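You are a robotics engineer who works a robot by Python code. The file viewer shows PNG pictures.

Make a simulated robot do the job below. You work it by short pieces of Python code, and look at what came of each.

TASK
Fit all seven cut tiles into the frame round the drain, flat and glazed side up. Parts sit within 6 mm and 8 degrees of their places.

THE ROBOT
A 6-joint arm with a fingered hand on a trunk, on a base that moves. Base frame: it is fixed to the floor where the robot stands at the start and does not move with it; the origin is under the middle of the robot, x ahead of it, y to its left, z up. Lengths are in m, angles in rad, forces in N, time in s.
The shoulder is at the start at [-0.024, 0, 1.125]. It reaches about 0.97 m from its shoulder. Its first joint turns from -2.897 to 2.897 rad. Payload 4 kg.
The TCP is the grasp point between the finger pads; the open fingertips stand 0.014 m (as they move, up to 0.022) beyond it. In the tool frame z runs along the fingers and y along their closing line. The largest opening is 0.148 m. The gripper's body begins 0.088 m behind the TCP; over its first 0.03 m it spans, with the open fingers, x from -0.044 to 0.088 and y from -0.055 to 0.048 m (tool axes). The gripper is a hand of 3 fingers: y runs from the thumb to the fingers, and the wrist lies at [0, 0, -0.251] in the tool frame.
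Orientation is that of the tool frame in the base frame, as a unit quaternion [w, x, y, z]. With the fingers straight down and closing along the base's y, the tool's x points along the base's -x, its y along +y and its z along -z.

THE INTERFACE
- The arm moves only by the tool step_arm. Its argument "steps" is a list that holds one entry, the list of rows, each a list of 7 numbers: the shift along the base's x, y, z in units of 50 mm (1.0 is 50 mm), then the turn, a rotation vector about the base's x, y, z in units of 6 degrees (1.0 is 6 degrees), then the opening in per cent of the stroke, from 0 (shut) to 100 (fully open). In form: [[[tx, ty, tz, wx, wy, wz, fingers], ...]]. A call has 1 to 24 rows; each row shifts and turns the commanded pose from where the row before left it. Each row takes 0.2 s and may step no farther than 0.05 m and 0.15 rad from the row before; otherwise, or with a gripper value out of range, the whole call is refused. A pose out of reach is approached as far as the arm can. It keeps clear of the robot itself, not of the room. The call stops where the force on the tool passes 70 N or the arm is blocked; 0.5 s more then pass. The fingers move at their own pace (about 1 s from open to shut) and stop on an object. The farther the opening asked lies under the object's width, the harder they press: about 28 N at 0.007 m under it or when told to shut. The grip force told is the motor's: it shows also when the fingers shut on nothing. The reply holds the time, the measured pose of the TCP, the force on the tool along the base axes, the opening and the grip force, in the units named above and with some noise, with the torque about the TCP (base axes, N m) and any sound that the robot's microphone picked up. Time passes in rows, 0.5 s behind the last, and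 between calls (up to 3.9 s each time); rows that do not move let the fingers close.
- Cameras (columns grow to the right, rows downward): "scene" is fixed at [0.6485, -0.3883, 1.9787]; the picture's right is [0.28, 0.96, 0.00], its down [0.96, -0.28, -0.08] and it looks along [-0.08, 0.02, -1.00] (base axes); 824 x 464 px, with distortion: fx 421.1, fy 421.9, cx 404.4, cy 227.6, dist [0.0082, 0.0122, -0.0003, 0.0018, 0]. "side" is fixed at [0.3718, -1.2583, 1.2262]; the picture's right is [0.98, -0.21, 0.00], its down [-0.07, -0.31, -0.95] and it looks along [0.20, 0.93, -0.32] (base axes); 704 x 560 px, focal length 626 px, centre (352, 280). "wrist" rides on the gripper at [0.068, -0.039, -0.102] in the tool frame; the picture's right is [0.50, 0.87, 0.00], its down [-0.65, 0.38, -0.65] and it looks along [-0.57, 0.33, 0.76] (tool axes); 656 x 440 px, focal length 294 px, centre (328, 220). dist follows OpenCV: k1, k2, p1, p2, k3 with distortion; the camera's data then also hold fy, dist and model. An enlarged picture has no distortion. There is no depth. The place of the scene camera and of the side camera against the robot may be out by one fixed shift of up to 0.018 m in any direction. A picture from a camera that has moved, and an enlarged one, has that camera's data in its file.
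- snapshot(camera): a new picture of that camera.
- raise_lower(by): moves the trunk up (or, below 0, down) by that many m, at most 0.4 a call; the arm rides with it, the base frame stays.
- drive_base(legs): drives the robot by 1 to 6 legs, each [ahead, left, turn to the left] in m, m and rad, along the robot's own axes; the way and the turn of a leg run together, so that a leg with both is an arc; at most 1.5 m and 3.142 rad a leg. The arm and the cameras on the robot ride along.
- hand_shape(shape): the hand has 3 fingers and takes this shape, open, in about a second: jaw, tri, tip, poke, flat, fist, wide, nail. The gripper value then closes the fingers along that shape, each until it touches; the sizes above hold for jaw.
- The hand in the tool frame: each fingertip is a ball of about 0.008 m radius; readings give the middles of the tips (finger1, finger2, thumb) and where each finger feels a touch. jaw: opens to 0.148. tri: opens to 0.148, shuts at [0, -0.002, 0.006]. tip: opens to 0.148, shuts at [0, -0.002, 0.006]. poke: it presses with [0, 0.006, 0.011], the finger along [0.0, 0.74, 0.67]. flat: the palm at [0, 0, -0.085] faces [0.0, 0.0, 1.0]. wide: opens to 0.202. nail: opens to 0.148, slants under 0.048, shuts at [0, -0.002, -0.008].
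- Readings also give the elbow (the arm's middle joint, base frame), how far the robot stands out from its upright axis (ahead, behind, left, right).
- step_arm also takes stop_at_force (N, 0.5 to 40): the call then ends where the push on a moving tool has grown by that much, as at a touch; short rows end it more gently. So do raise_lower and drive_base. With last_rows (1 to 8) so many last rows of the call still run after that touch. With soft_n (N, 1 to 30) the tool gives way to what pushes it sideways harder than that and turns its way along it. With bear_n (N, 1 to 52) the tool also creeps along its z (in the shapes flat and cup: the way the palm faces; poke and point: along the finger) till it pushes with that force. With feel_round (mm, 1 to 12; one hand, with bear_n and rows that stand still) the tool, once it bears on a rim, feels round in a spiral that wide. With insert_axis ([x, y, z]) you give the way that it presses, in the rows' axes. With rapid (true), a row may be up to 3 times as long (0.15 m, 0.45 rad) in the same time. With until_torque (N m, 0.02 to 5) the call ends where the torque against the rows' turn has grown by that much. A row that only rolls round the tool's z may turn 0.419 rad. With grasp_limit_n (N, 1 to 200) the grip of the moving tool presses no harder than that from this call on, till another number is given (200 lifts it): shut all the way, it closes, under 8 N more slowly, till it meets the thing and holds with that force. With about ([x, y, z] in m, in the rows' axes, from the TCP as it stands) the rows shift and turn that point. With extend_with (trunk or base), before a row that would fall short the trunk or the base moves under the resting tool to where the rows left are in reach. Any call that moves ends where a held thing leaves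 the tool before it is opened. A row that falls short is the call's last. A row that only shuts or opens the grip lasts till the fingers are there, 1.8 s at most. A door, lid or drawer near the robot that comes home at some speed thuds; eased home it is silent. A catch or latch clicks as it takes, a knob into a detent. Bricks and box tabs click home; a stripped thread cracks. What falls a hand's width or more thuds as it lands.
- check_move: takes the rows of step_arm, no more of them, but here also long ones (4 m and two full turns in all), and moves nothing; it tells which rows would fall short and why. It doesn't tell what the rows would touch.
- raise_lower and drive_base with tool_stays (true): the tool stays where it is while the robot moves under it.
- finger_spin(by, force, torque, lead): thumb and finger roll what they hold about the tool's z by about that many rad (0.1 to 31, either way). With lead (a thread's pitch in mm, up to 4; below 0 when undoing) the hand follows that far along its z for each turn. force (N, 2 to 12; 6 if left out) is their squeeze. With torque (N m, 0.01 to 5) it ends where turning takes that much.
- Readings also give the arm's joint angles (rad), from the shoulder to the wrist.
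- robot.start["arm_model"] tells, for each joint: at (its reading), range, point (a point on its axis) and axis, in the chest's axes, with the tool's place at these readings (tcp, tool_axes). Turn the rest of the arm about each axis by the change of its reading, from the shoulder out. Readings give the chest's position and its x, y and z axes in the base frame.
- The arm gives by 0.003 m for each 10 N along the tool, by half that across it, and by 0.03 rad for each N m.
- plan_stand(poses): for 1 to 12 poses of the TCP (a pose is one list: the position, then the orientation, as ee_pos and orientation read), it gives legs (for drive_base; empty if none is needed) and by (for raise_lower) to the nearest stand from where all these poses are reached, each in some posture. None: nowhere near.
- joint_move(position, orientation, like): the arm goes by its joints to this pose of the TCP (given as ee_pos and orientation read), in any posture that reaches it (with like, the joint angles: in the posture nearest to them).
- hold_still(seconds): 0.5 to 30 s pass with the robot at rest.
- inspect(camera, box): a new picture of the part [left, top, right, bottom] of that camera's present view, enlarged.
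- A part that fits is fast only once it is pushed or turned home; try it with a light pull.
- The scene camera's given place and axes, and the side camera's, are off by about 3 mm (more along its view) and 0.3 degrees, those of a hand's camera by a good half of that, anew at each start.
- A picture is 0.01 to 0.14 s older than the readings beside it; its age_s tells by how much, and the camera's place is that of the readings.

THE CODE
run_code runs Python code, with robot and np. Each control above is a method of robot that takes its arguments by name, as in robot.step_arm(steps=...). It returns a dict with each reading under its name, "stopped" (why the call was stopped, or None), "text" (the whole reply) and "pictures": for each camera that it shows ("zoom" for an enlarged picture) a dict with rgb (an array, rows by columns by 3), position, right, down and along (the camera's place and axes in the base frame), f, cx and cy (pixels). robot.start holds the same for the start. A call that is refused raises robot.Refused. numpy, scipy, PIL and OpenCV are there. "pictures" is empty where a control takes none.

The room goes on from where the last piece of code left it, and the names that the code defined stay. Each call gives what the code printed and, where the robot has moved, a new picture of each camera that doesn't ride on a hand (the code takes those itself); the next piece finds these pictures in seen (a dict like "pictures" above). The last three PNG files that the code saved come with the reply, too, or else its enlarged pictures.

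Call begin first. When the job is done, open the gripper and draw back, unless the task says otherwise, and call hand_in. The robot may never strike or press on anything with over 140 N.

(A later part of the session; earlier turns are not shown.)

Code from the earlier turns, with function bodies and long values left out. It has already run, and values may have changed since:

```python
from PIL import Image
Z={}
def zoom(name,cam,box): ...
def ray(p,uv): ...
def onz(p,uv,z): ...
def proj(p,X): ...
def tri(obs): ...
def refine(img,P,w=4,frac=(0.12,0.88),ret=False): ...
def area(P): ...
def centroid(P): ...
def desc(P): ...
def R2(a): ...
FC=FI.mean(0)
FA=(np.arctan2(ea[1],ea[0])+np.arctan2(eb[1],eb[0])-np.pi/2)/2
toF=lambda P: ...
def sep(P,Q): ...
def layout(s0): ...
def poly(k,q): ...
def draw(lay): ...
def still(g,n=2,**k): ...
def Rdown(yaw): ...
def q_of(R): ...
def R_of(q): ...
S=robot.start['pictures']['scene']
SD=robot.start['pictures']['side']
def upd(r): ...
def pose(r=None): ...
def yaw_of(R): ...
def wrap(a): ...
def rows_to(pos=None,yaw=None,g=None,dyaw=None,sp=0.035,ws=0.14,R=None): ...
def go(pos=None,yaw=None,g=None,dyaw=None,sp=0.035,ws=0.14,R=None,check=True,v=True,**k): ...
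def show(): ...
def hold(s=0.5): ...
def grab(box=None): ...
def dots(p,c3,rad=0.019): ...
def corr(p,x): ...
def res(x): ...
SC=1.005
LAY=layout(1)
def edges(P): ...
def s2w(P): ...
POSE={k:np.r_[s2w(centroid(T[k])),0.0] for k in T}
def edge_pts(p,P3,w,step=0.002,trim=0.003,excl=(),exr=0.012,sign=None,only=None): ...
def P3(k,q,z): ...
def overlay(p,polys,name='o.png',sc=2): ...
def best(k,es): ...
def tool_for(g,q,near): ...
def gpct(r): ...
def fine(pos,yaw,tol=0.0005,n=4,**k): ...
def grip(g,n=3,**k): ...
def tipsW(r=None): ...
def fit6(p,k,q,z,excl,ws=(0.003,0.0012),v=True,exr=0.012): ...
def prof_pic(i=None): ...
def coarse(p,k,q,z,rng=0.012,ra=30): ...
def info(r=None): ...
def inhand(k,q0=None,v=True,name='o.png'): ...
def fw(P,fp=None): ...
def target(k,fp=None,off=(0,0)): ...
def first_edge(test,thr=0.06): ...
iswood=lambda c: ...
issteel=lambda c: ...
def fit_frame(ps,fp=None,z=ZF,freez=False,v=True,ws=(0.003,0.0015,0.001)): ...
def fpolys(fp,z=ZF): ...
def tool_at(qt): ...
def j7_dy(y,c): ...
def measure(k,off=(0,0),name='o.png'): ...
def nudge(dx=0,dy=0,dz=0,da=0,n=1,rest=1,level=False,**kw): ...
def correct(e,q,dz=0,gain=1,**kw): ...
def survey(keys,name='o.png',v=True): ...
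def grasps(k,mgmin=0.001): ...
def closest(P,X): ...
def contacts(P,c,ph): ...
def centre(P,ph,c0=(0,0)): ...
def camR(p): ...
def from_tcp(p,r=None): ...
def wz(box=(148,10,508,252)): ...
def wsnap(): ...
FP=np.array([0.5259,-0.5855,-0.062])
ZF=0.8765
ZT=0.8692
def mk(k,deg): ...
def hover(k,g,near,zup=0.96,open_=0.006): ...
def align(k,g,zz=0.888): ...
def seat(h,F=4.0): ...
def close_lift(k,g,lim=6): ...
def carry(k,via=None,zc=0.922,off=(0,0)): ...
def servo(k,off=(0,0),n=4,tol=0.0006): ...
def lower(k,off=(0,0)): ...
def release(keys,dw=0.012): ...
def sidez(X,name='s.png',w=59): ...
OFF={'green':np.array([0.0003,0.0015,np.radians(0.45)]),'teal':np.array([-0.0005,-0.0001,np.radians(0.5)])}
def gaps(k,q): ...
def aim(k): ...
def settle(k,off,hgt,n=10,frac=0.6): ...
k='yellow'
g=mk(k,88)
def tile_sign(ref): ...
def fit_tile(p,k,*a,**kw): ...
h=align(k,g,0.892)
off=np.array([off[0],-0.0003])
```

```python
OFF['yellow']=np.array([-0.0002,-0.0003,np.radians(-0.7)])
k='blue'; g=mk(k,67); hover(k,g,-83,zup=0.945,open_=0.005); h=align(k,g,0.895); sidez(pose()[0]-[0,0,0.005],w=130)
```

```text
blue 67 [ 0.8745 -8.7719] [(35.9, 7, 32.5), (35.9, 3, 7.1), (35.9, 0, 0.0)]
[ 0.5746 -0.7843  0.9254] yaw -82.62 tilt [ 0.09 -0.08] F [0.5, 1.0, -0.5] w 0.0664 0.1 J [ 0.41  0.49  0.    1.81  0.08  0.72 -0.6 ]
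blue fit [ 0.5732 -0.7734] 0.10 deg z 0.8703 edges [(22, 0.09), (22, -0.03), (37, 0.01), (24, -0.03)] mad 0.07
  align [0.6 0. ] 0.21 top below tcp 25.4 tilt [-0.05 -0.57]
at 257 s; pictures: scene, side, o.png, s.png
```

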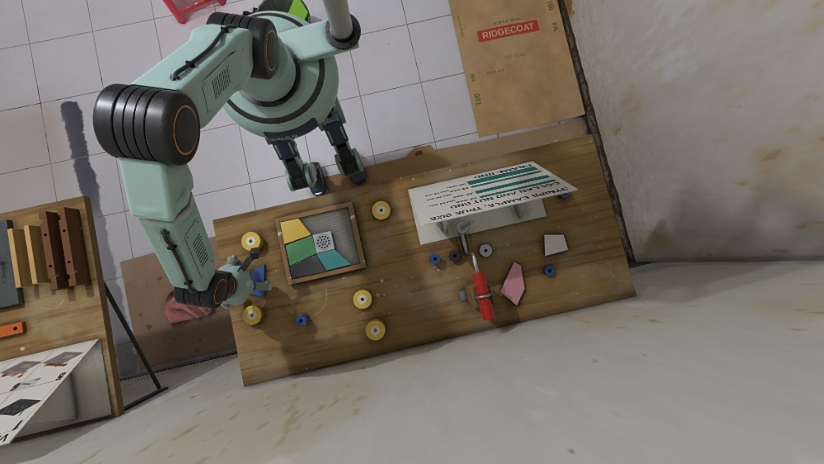

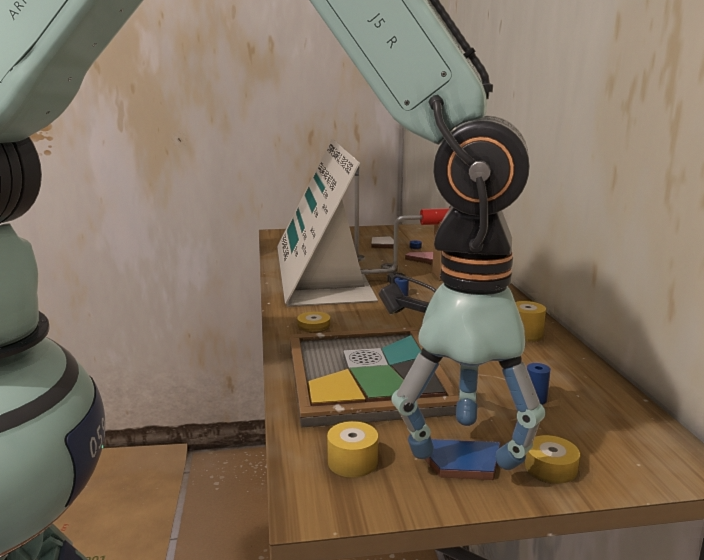

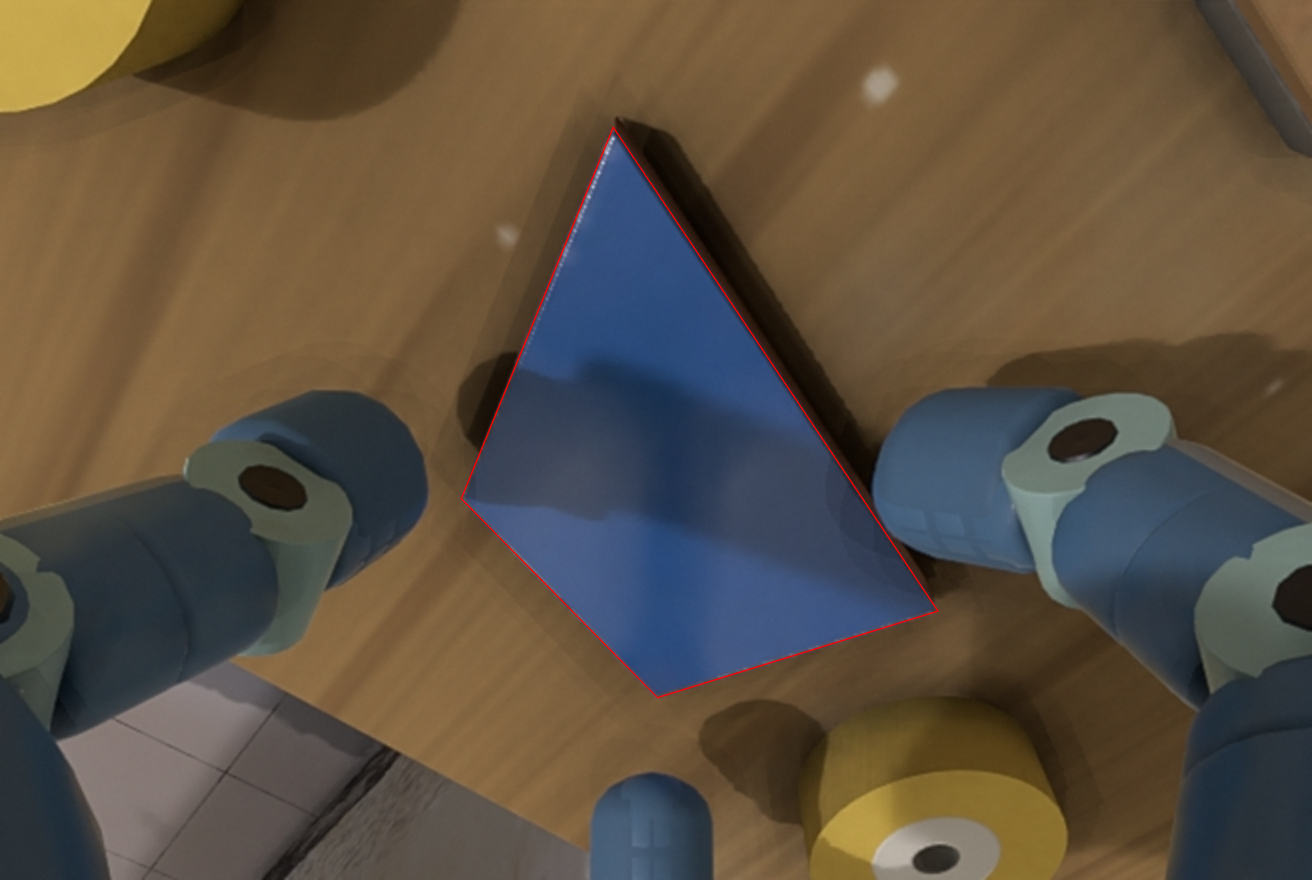

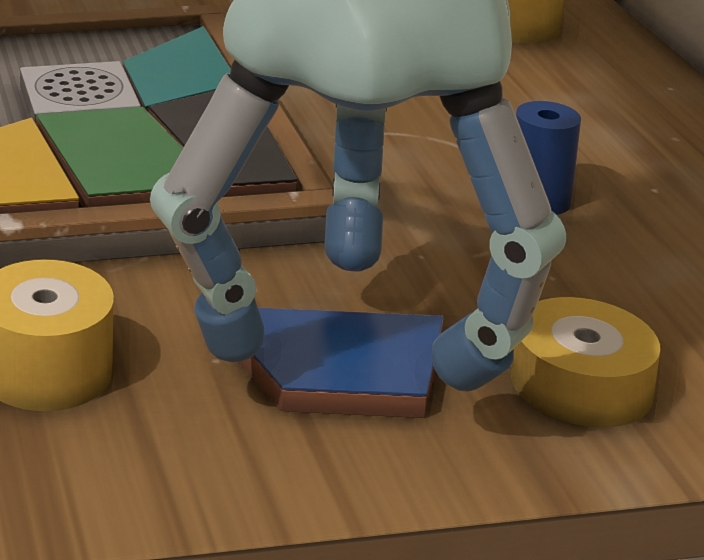

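```python
nudge(0.0005,0,0); seat(h); close_lift(k,g); sidez(pose()[0]-[0,0,0.005],w=100)
```

```text
[ 0.5761 -0.7824  0.8749] tilt [-0.   0.2] F [-0.27, 0.22, 1.51] w 0.0662 0.1 r [40.7 40.8 41.1] tz [6.4 6.2 6.4] touch z [None, 14.3, None] 
[ 0.5748 -0.7823  0.8732] tilt [-0.   0.2] F [0.16, -0.21, 2.19] w 0.0668 0.1 r [40.7 41.5 41.1] tz [6.4 5.8 6.4] touch z [None, 15.2, None] 
[ 0.5751 -0.7823  0.873 ] tilt [0.1 0.1] F [0.33, 0.31, 4.42] w 0.0665 0.0 r [39.8 41.5 41.1] tz [6.5 5.8 6.4] touch z [None, 15.0, None] 
[ 0.5753 -0.7825  0.8743] tilt [0.1 0.1] F [0.65, -0.45, 3.85] w 0.0575 6.0 r [35.5 36.6 35.6] tz [4.8 4.9 5.4] touch z [5.6, 9.1, 6.2] 
blue flat fit [ 0.574 -0.774] -0.05 z 0.8703 | 6dof [ 0.574  -0.774   0.8702] yaw,tilt [-0.02 -0.04 -0.23] mad 0.04 [39 38 59 32]
  in hand [-8.58 -0.23] 82.98 top below tcp 4.02
[ 0.5744 -0.7811  0.8851] tilt [-0.   0.3] F [0.06, 0.22, -0.17] w 0.0573 6.1 r [35.5 36.6 35.6] tz [4.8 4.9 5.4] touch z [4.4, 5.4, 6.0] 
blue flat fit [ 0.573  -0.7725] -0.06 z 0.8809 | 6dof [ 0.573  -0.7726  0.8807] yaw,tilt [-0.03  0.03 -0.48] mad 0.03 [39 38 58 31]
  in hand [-8.69 -0.31] 83.05 top below tcp 4.20
at 265 s; pictures: scene, side, o.png, s.png
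```

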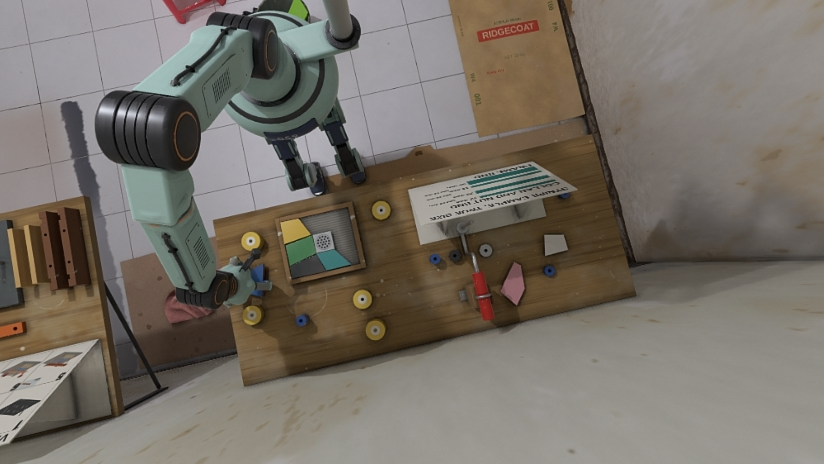

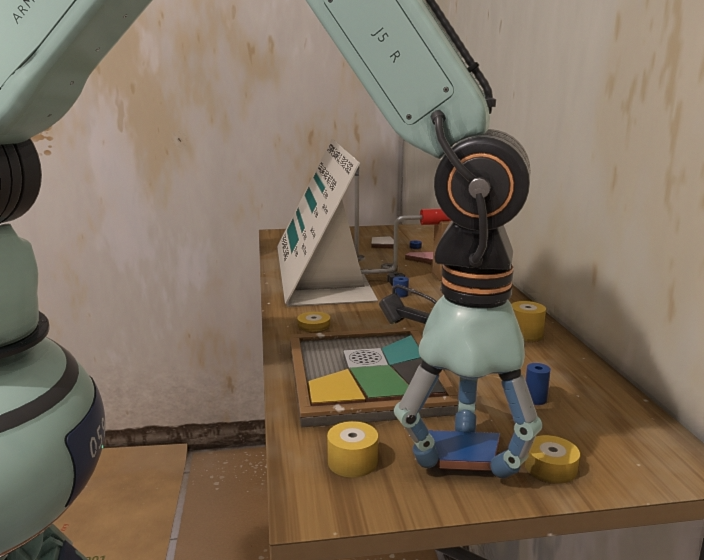

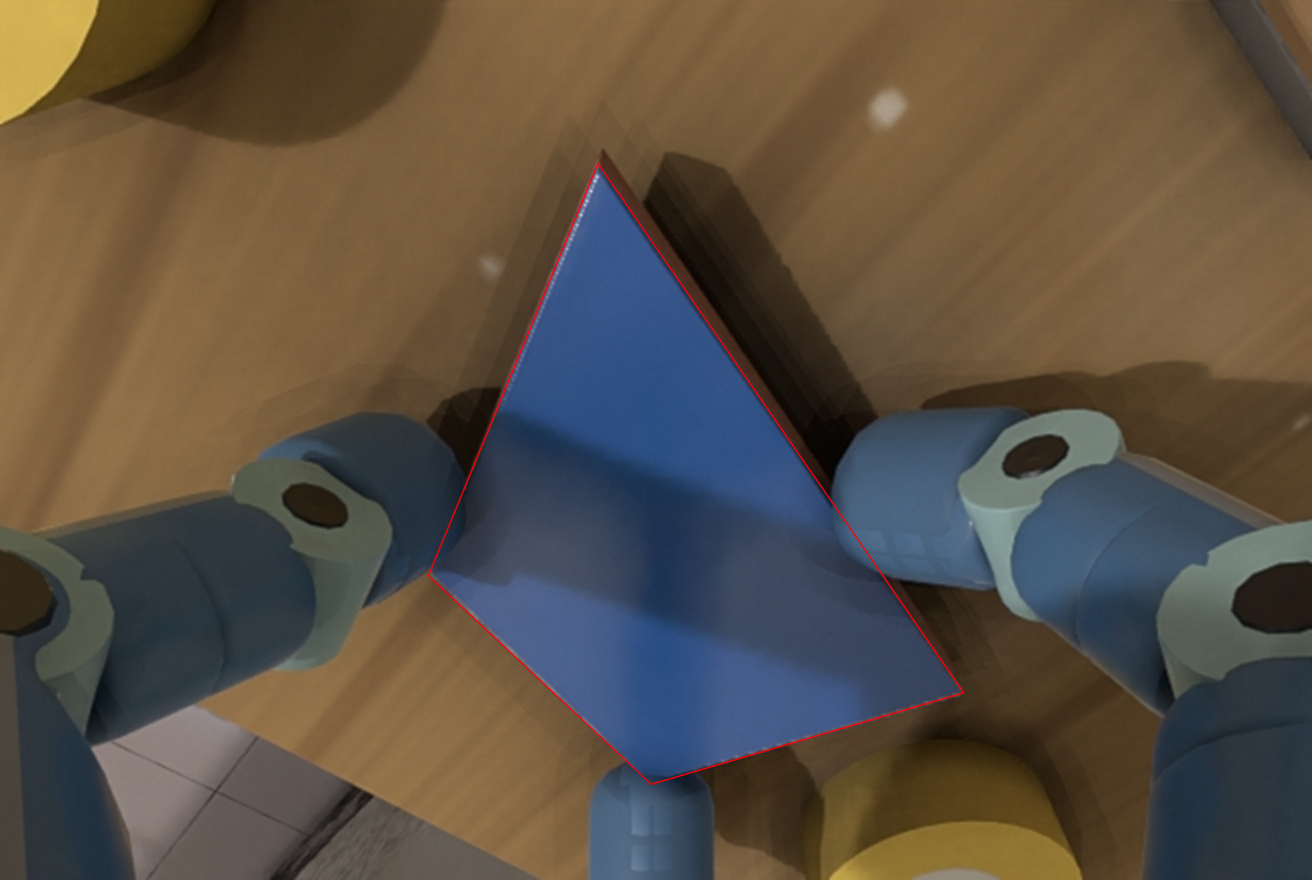

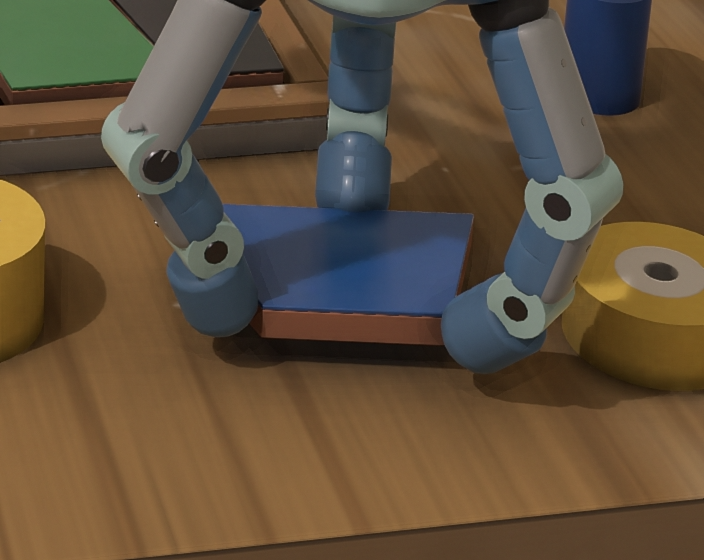

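```python
off=aim(k); off=np.array([0.0002,-0.0004]); print({a:round(b*1000,1) for a,b in gaps(k,LAY[k]+[off[0],off[1],0]).items() if b<0.006})
carry(k,zc=0.922,off=off); servo(k,off,n=3,tol=0.0008); e,q,z,fp,zf=lower(k,off)
```

```text
aim [0.21 0.46] {'fa': np.float64(2.2), 'drain': np.float64(2.5), 'yellow': np.float64(2.2), 'green': np.float64(3.2), 'pink': np.float64(3.2), 'white': np.float64(2.3)}
{'fa': np.float64(2.2), 'drain': np.float64(2.6), 'yellow': np.float64(1.5), 'green': np.float64(3.2), 'pink': np.float64(3.5), 'white': np.float64(3.1)}
to [ 0.4817 -0.5727] turn 103.0
[ 0.4814 -0.5712  0.9027] tilt [-0.   0.1] F [0.06, 0.14, -0.8] w 0.0569 6.2 r [35.8 37.  35.6] tz [4.6 5.8 5.4] touch z [4.9, 5.8, 6.7] 
  in hand [-8.3  -0.16] 82.95 top below tcp 5.09
frame [ 0.5261 -0.5846] -3.33 z 0.8767 [(105, 0.0), (56, -0.1), (24, -0.6), (32, -0.1), (42, -0.2), (38, 0.0), None, None] mad 0.10
  to go mm [ 0.14 -1.14] deg 0.07 tile bottom over bed 16.9
  in hand [-8.31 -0.18] 82.97 top below tcp 5.07
frame [ 0.5268 -0.5859] -3.42 z 0.8767 [(107, 0.0), (58, -0.1), (25, -0.5), (38, -0.1), (42, -0.1), (37, 0.0), None, (6, -0.5)] mad 0.11
  to go mm [-0.37  1.24] deg 0.06 tile bottom over bed 16.7
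  in hand [-8.27 -0.19] 82.93 top below tcp 5.16
frame [ 0.5265 -0.5861] -3.43 z 0.8774 [(106, 0.0), (63, -0.0), (24, -0.9), (34, -0.0), (42, -0.1), (37, 0.0), None, None] mad 0.10
  to go mm [-0.28 -0.67] deg 0.10 tile bottom over bed 17.4
[ 0.4808 -0.5725  0.8968] tilt [-0.1 -0.1] F [0.6, -0.1, 0.6] w 0.0569 6.0 r [35.8 37.  35.6] tz [4.6 5.8 5.4] touch z [5.9, 6.0, 7.5] stopped in row 6: the force on the tool changed by as much as was asked; the commanded pose now lies on the row's line, as far along as the tool got
  in hand [-8.24 -0.06] 83.01 top below tcp 5.27
frame [ 0.5253 -0.5853] -3.46 z 0.8769 [(101, 0.0), (55, 0.2), (13, 0.7), (27, -0.1), (42, -0.0), (40, 0.1), None, (10, 0.3)] mad 0.11
  to go mm [-0.06 -0.48] deg -0.01 tile bottom over bed 10.6
at 274 s; pictures: scene, side, o.png, s.png
```

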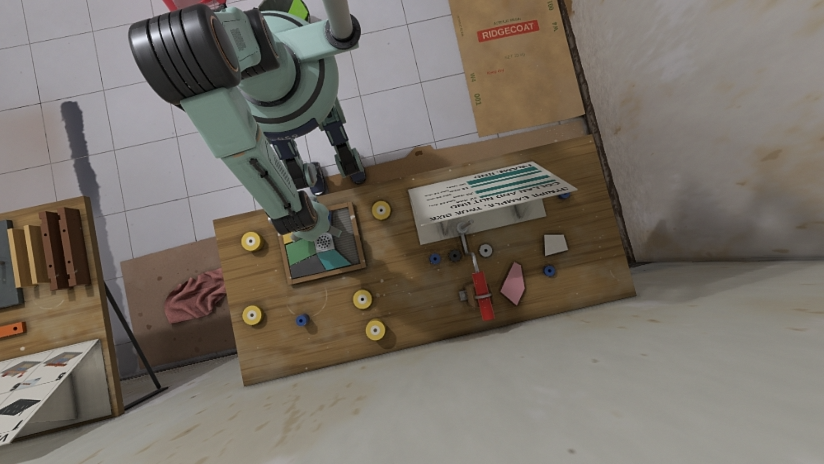

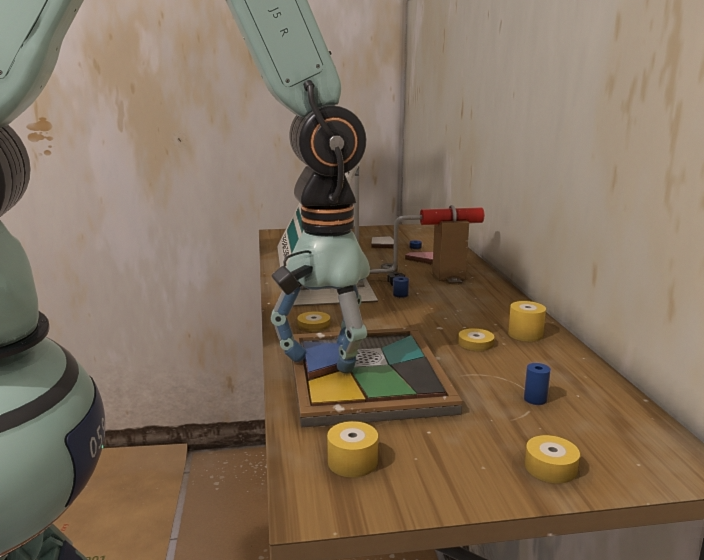

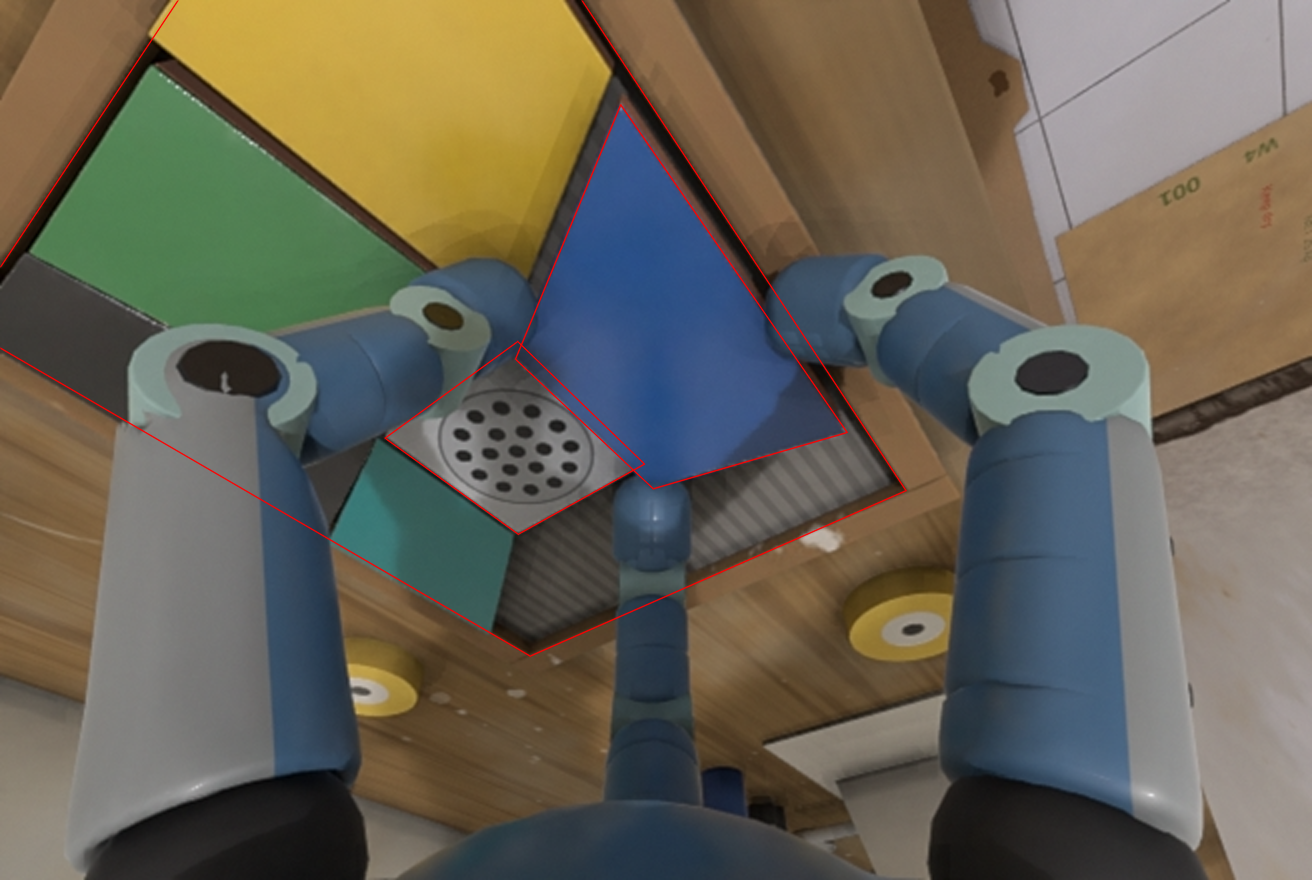

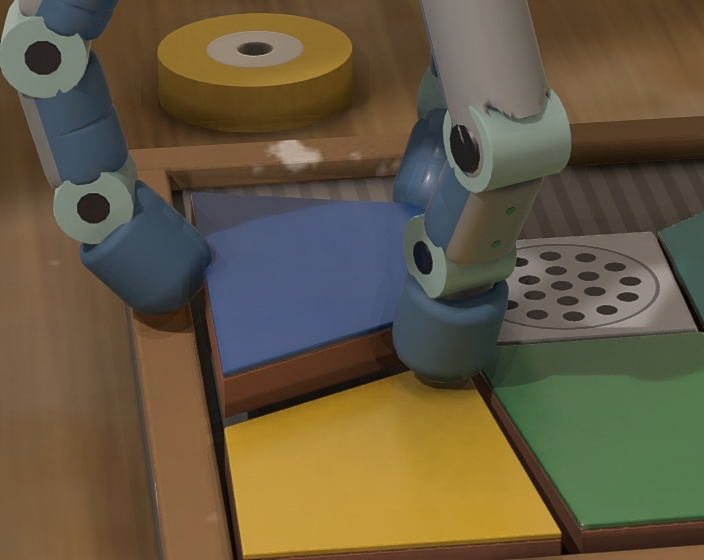

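```python
nudge(dz=0.0004,rest=2); info()
if settle(k,off,0.0108,frac=0.8): o=release(['green','teal','yellow','blue'],dw=0.010)
```

```text
[ 0.4815 -0.5727  0.898 ] tilt [-0.1 -0. ] F [-0.33, -0.27, -0.3] w 0.0569 5.7 r [35.8 37.  35.6] tz [4.6 5.8 5.4] touch z [5.2, 6.3, 5.8] 
  in hand [-8.28 -0.09] 83.05 top below tcp 5.25
  e [ 0.  -0.4] -0.02 deg  h 11.4  min gap 1.82 of 1.47 yellow [-0.33, -0.27, -0.3]
[ 0.4815 -0.5726  0.8982] tilt [-0.2 -0. ] F [-0.03, 0.07, -0.13] w 0.0671 0.1 r [40.6 40.9 41.5] tz [4.7 5.7 6.1] touch z [] 
[]
frame [ 0.5258 -0.5851] -3.46 z 0.8763 [(102, 0.0), (88, 0.1), (95, -0.1), (51, -0.0), (36, -0.1), (44, 0.1), (42, 0.1), (12, 0.2)] mad 0.12
  green off mm [0.1  1.07] deg 0.37 free z over drain -1.2
  teal off mm [-2.29 -1.23] deg -0.32 free z over drain 2.1
  yellow off mm [-0.16 -0.98] deg -0.89 free z over drain 1.2
  blue off mm [0.39 0.33] deg -0.24 free z over drain 1.6
at 278 s; pictures: scene, side, o.png, s.png
```

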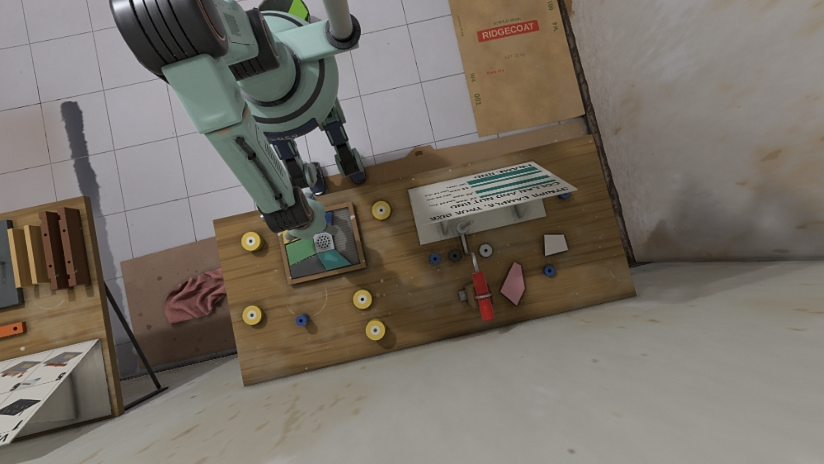

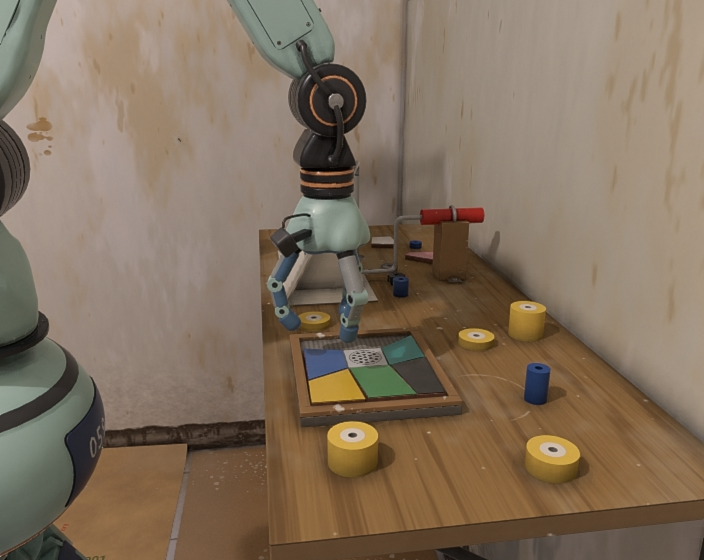

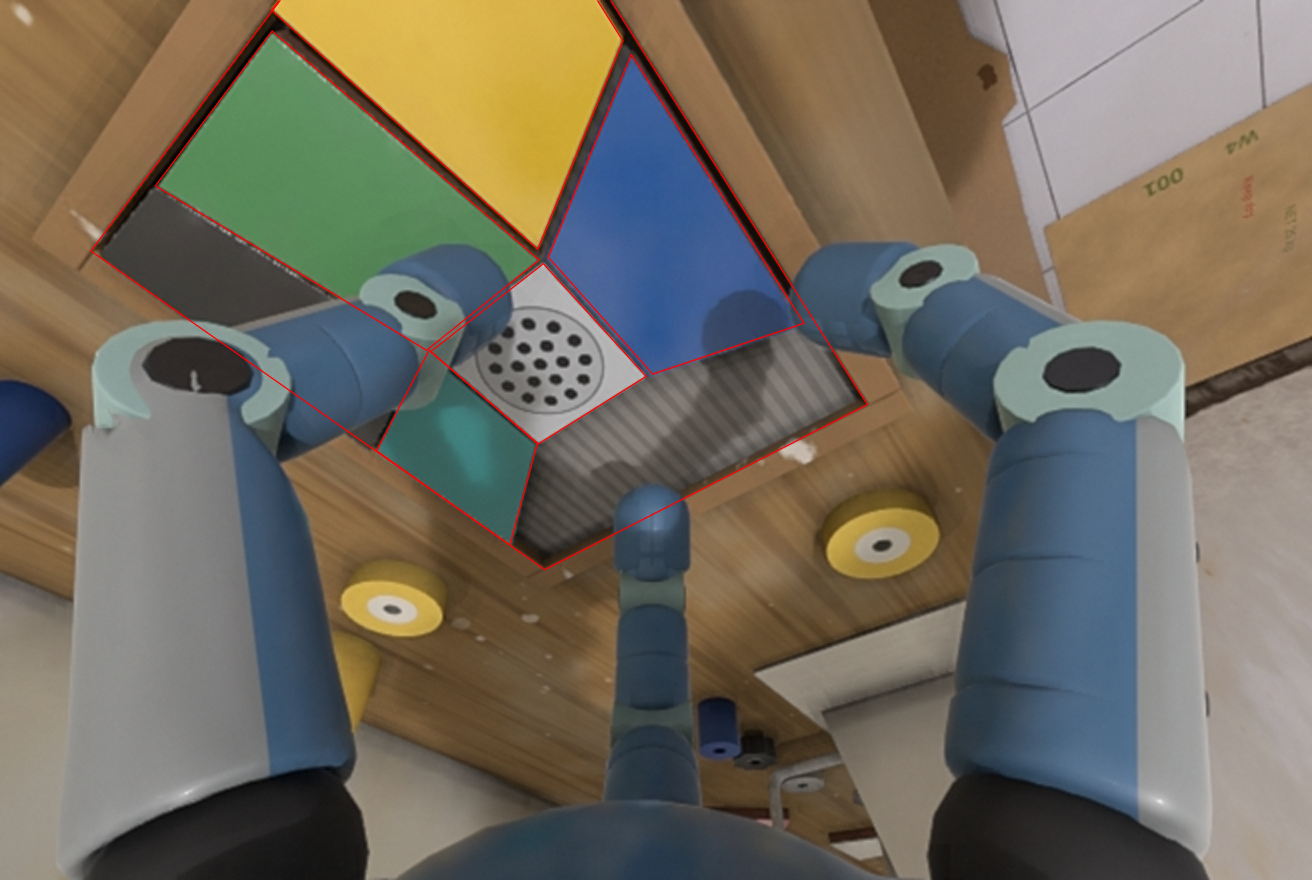

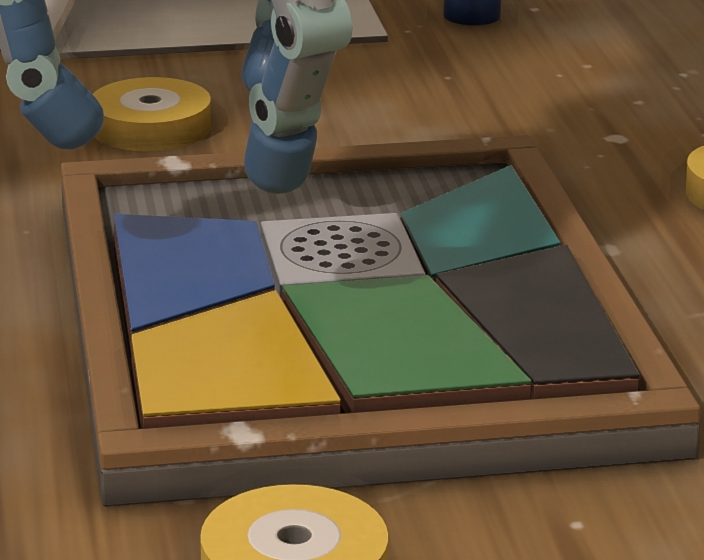

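```python
go([0.52,-0.58,1.03],yaw=np.radians(-65),g=44)
r=upd(robot.drive_base(legs=[[0.012,0.36,0.0]],tool_stays=True)); print(r['text']); show()
```

```text
[ 0.5188 -0.5776  1.0293] yaw -64.84 tilt [ 0.19 -0.12] F [0.6, -0.6, 0.3] w 0.0653 0.1 J [-0.02  0.1   0.    2.06 -0.01  0.84 -0.41]
t: 288.0
ee_pos: [0.5211, -0.5734, 1.0303]
orientation: [0.002, 0.535, 0.845, -0.001]
ft_force: [-0.4, 0.0, 0.2]
moment: [0.04, 0.01, -0.03]
gripper_width: 0.0653
gripper_force: 0.1
shape: jaw
fingertips: [[0.0364, 0.0203, 0.006], [-0.0354, 0.0213, 0.0055], [0.0004, -0.0415, 0.0061]]
joint angles: [0.761, 0.415, 0.0, 1.621, 0.108, 1.007, -1.251]
elbow: [0.3023, -0.3481, 1.4318]
trunk travel left (down, up): [-0.275, 0.042]
robot x, y, heading: [0.1525, -0.22, -0.0]
stands out: [0.438, 0.278, 0.369, 0.41]
chest position: [0.095, -0.2217, 1.1292]
chest axes: [[0.9912, 0.003, -0.1323], [-0.0031, 1.0, -0.0004], [0.1323, 0.0008, 0.9912]]
[ 0.5211 -0.5734  1.0303] yaw -64.68 tilt [ 0.13 -0.22] F [-0.4, 0.0, 0.2] w 0.0653 0.1 J [ 0.76  0.42  0.    1.62  0.11  1.01 -1.25]
at 288 s; pictures: scene, side
```

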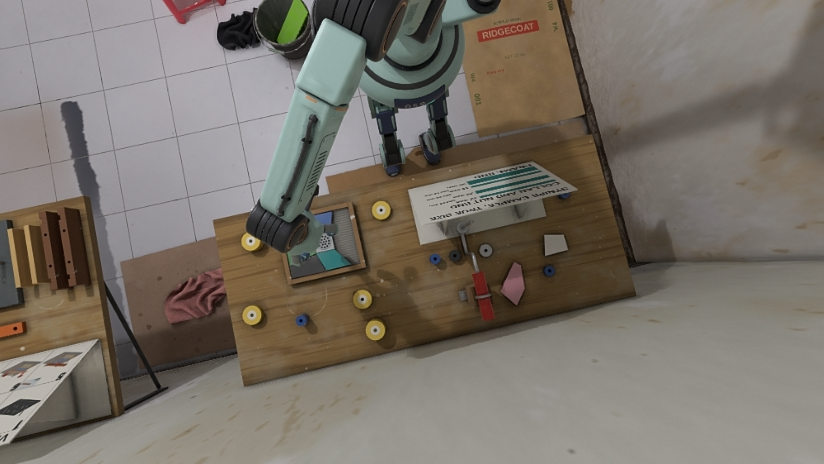

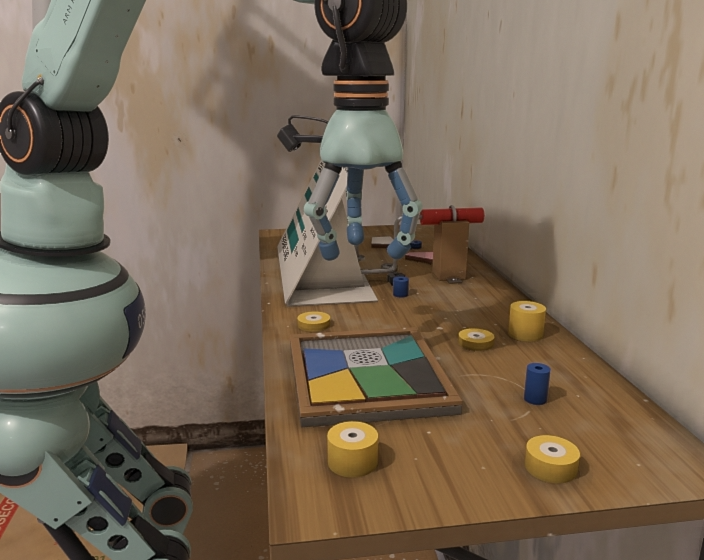

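```python
go([0.73,-0.43,1.03]); go([0.745,-0.35,1.03])
def scene_survey(keys,name='o.png'):
    p=robot.inspect(camera='scene',box=[240,198,404,290])['pictures']['zoom']; p=dict(p); p['position']=np.array(p['position'])+[-0.0088,-0.0017,-0.0012-0.0055]
    fp,zf=fit_frame([p],freez=False); polys=fpolys(fp,zf); out={}
    for kk in keys:
        qt=target(kk,fp); q,z=fit_tile(p,kk,qt,zf+0.004,ws=(0.003,0.0015,0.001),v=False)
        d=R2(-fp[2])@(q[:2]-qt[:2]); out[kk]=np.r_[d,wrap(q[2]-qt[2])]; polys.append(P3(kk,q,z))
        print(' ',kk,'off mm',(d*1000).round(2),'deg %.2f'%np.degrees(wrap(q[2]-qt[2])))
    overlay(p,polys,name); return out
o=scene_survey(['green','teal','dark','yellow','blue'])
print('axle top',tri([(Z['c'],(668,216)),(Z['c2'],(276,215))]))
print('handle top',tri([(S,(483,296)),(SD,(453,207))]))
```

```text
[ 0.7303 -0.4304  1.0294] yaw -64.84 tilt [-0.13  0.22] F [-0.4, -0.1, -0.2] w 0.0653 0.2 J [ 0.35  0.7   0.    1.06  0.05  1.26 -0.8 ]
[ 0.7453 -0.3496  1.0297] yaw -64.68 tilt [0. 0.] F [0.2, -0.6, 1.1] w 0.0653 0.1 J [ 0.22  0.67  0.    1.11  0.03  1.23 -0.66]
frame [ 0.5259 -0.5857] -3.27 z 0.8773 [(89, 0.3), (69, 0.6), (89, 0.4), (69, 0.4), (21, -0.1), (22, -0.1), (21, -0.2), (22, -0.1)] mad 0.32
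  green off mm [0.09 1.55] deg 0.27
  teal off mm [-1.17 -1.05] deg 0.46
  dark off mm [-0.35  0.59] deg -1.00
  yellow off mm [-0.12 -0.23] deg -1.07
  blue off mm [1.45 0.95] deg -0.94
axle top (array([ 0.6009, -0.2208,  1.0678]), [np.float64(0.0010905940656090486), np.float64(0.0010905940656090215)])
handle top (array([ 0.7706, -0.2348,  0.9957]), [np.float64(0.0007489449181964604), np.float64(0.0007489449181962303)])
at 291 s; pictures: scene, side, o.png
```

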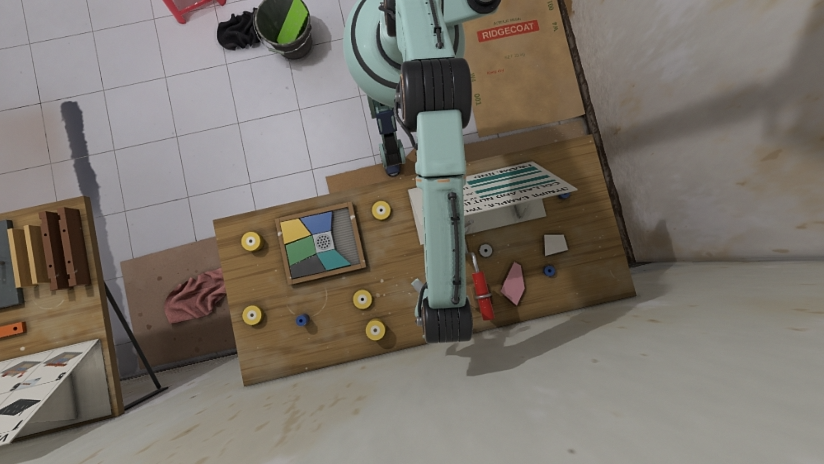

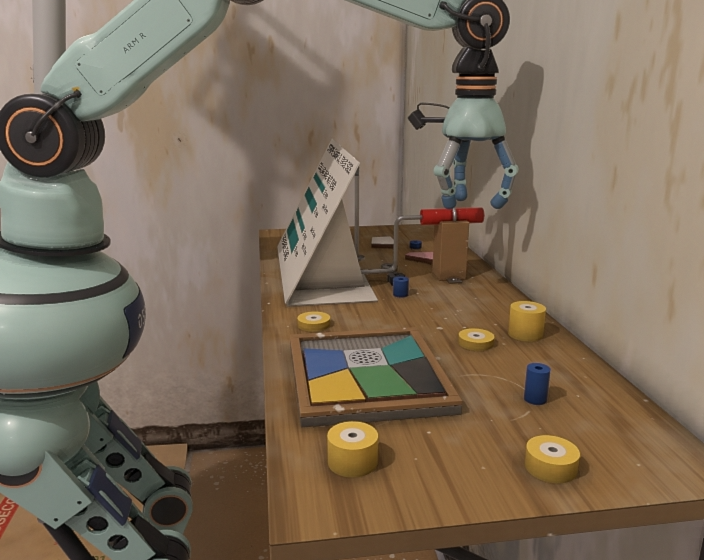

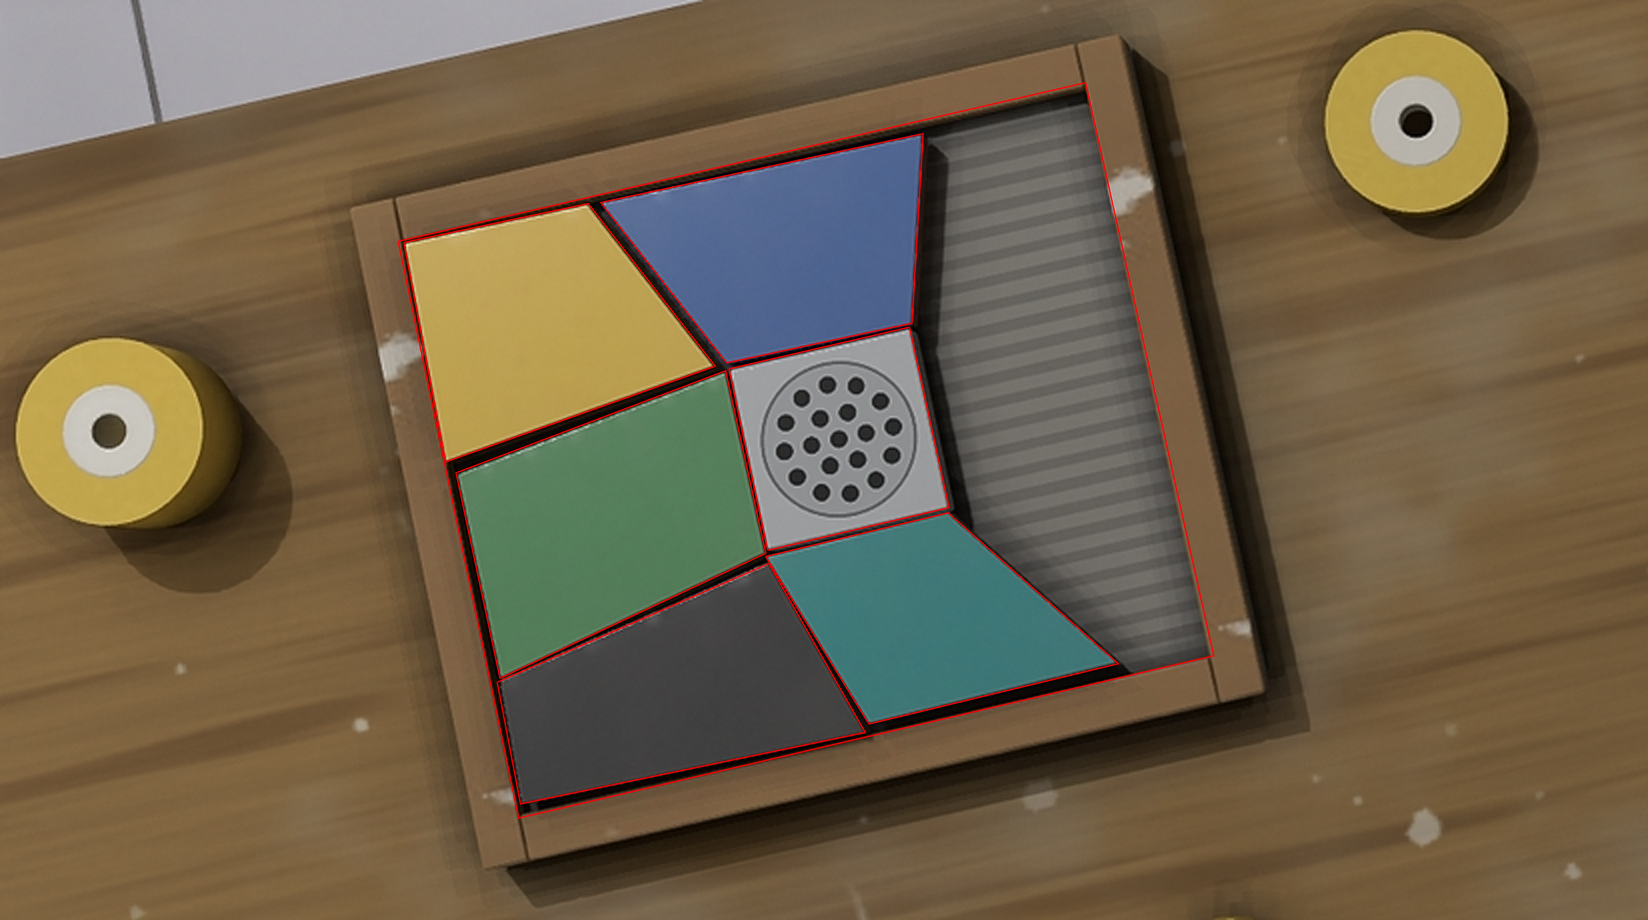

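```python
def scene_survey(keys,name='o.png'):
    p=robot.inspect(camera='scene',box=[240,198,404,290])['pictures']['zoom']; p=dict(p)
    p['position']=(np.array(p['position'])-[FC[0],FC[1],0.883])*SC+[FP[0],FP[1],ZF]
    fp=np.r_[FP[:2],FA]; polys=fpolys(fp,ZF); out={}
    for kk in keys:
        qt=target(kk,fp); q,z=fit_tile(p,kk,qt,ZF+0.004,ws=(0.003,0.0015,0.001),v=False)
        d=R2(-fp[2])@(q[:2]-qt[:2]); out[kk]=np.r_[d,wrap(q[2]-qt[2])]; polys.append(P3(kk,q,z))
        print(' ',kk,'off mm',(d*1000).round(2),'deg %.2f'%np.degrees(wrap(q[2]-qt[2])))
    overlay(p,polys,name); return out
OFF.update(scene_survey(['green','teal','dark','yellow','blue'],'a.png'))
k='pink'; g=mk(k,87); c,y=tool_for(g,POSE[k],np.radians(-65)); print(c,np.degrees(y))
go([0.76,-0.14,1.03],yaw=y,g=float(gpct(g['r']+0.005)),sp=0.025)
go([0.775,-0.132,0.99],sp=0.015,stop_at_force=4); 
zoom('c2','side',[300,40,560,300])
```

```text
green off mm [0.27 1.2 ] deg 0.48
  teal off mm [-1.09 -0.8 ] deg 0.76
  dark off mm [0.24 0.69] deg -0.76
  yellow off mm [-0.23 -0.88] deg -0.85
  blue off mm [1.03 0.67] deg -0.65
pink 87 [11.1999 -5.9928] [(35.6, -5, 6.0), (35.6, 20, 33.8), (35.6, -24, 17.9)]
[ 0.7833 -0.136 ] -63.000000000000014
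[ 0.7568 -0.1391  1.0309] yaw -63.50 tilt [ 0.07 -0.32] F [-0.7, 1.0, -0.6] w 0.0653 0.1 J [-0.13  0.68  0.    1.08 -0.02  1.25 -0.32]
[ 0.7766 -0.1312  0.9902] yaw -62.93 tilt [0.18 0.29] F [-0.5, 0.9, 0.0] w 0.0653 0.0 J [-0.14  0.78  0.    1.01 -0.02  1.22 -0.33]
c2 (560, 704, 3) 1347.9 184.0 516.9
at 296 s; pictures: scene, side, a.png
```

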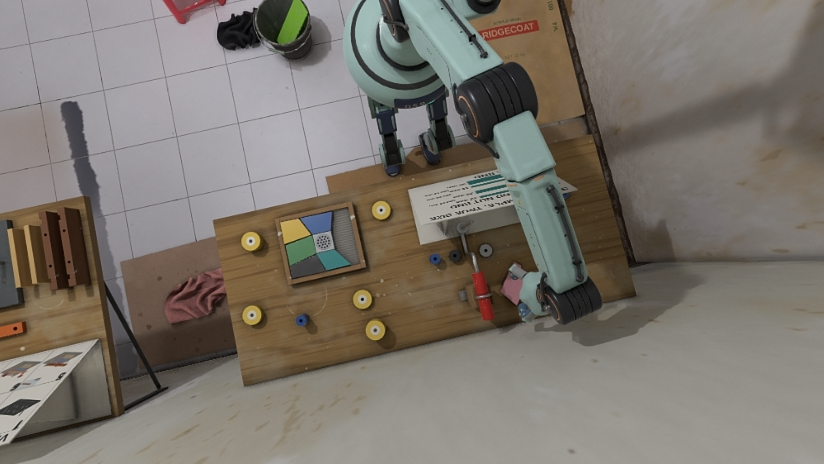

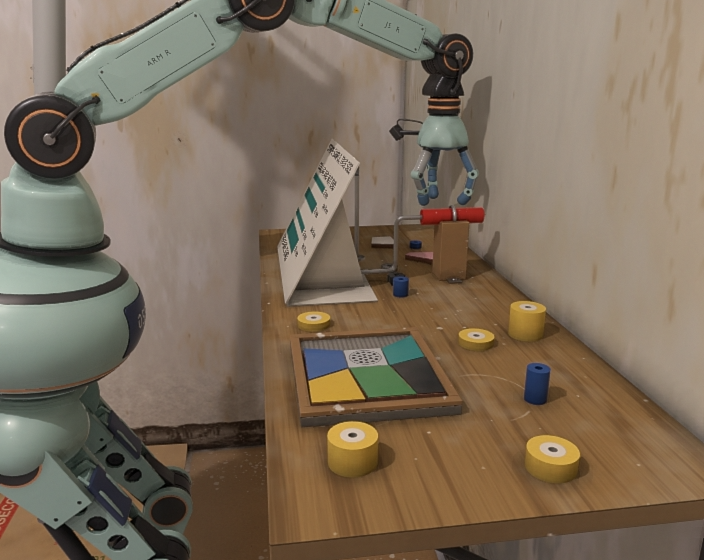

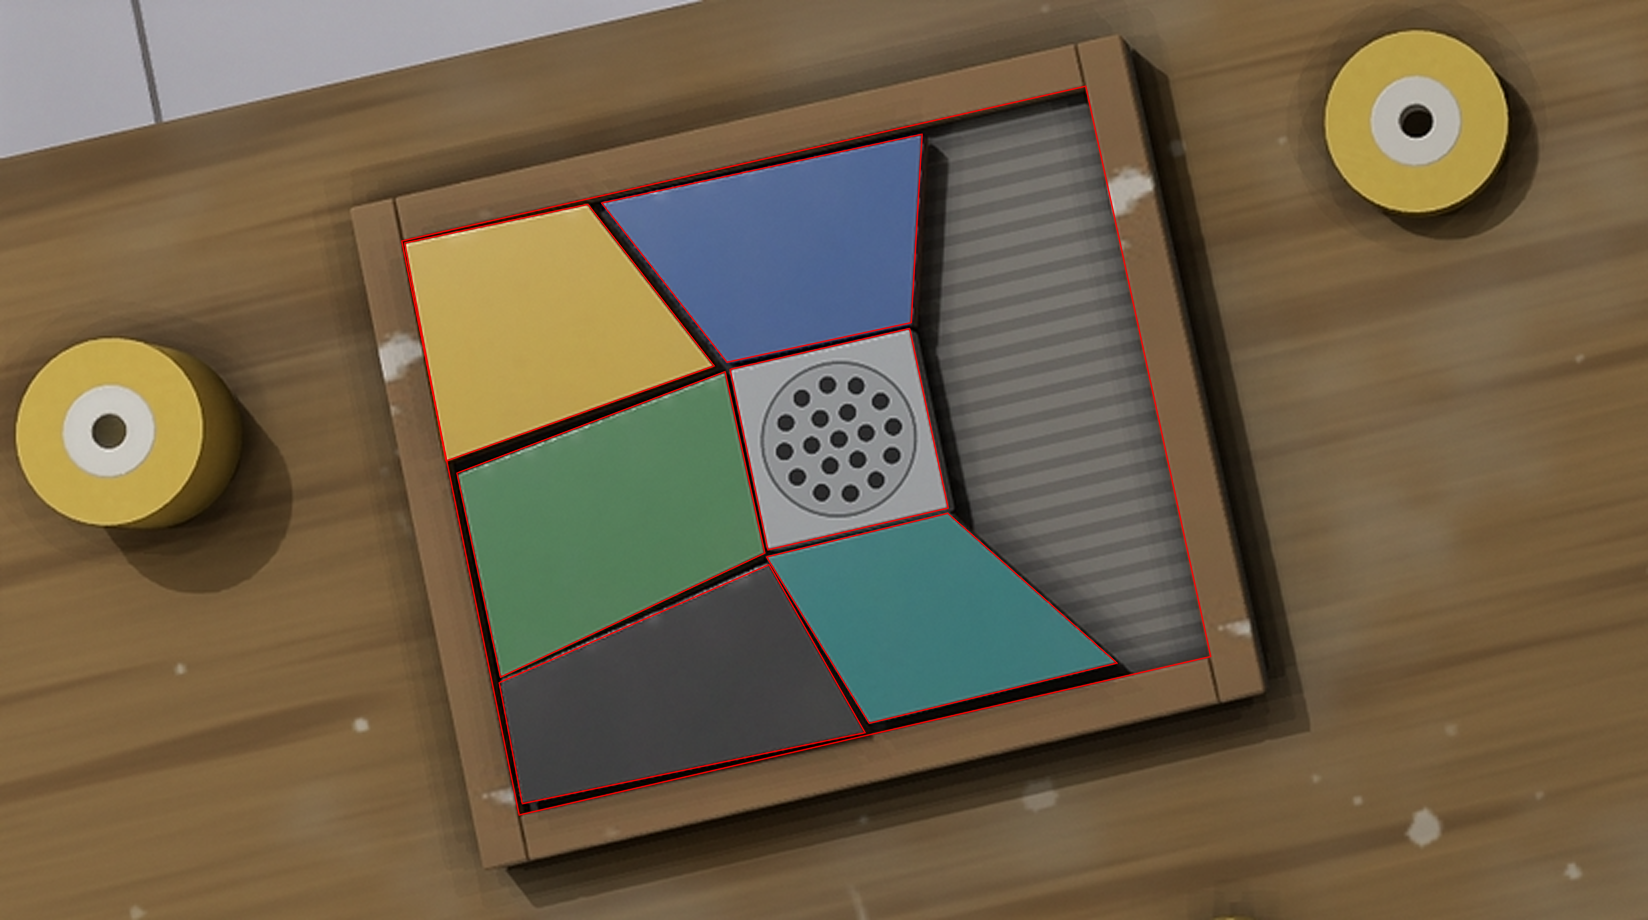

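```python
go([0.778,-0.135,0.925],sp=0.012,stop_at_force=4); hold()
p=wz(); q=coarse(p,k,POSE[k],ZT,ra=12); q,z=fit_tile(p,k,q,ZT,freez=True); print(POSE[k]); POSE[k]=q; overlay(p,[P3(k,q,z)],'a.png')
h=align(k,g,0.893); info(); pw=wsnap()[0]; Image.fromarray(pw['rgb']).save('w.png')
```

```text
[ 0.7782 -0.136   0.9232] yaw -62.93 tilt [-0.08 -0.35] F [0.4, -0.7, 0.1] w 0.0653 0.1 J [-0.13  0.86  0.    1.05 -0.02  1.1  -0.33]
pink fit [ 0.7688 -0.1323] 0.06 deg z 0.8697 edges [(25, 0.01), (22, 0.0), (28, 0.0), None, (39, 0.01)] mad 0.06
[ 0.7721 -0.13    0.    ]
  align [-0.4  0.4] -0.01 top below tcp 23.7 tilt [0.22 0.14]
[ 0.7794 -0.1384  0.8931] tilt [0.2 0.1] F [0.09, 0.34, 0.09] w 0.0653 0.1 r [41.7 41.3 41.5] tz [6.  5.5 6.1] touch z []
at 301 s; pictures: scene, side, a.png, o.png, w.png
```

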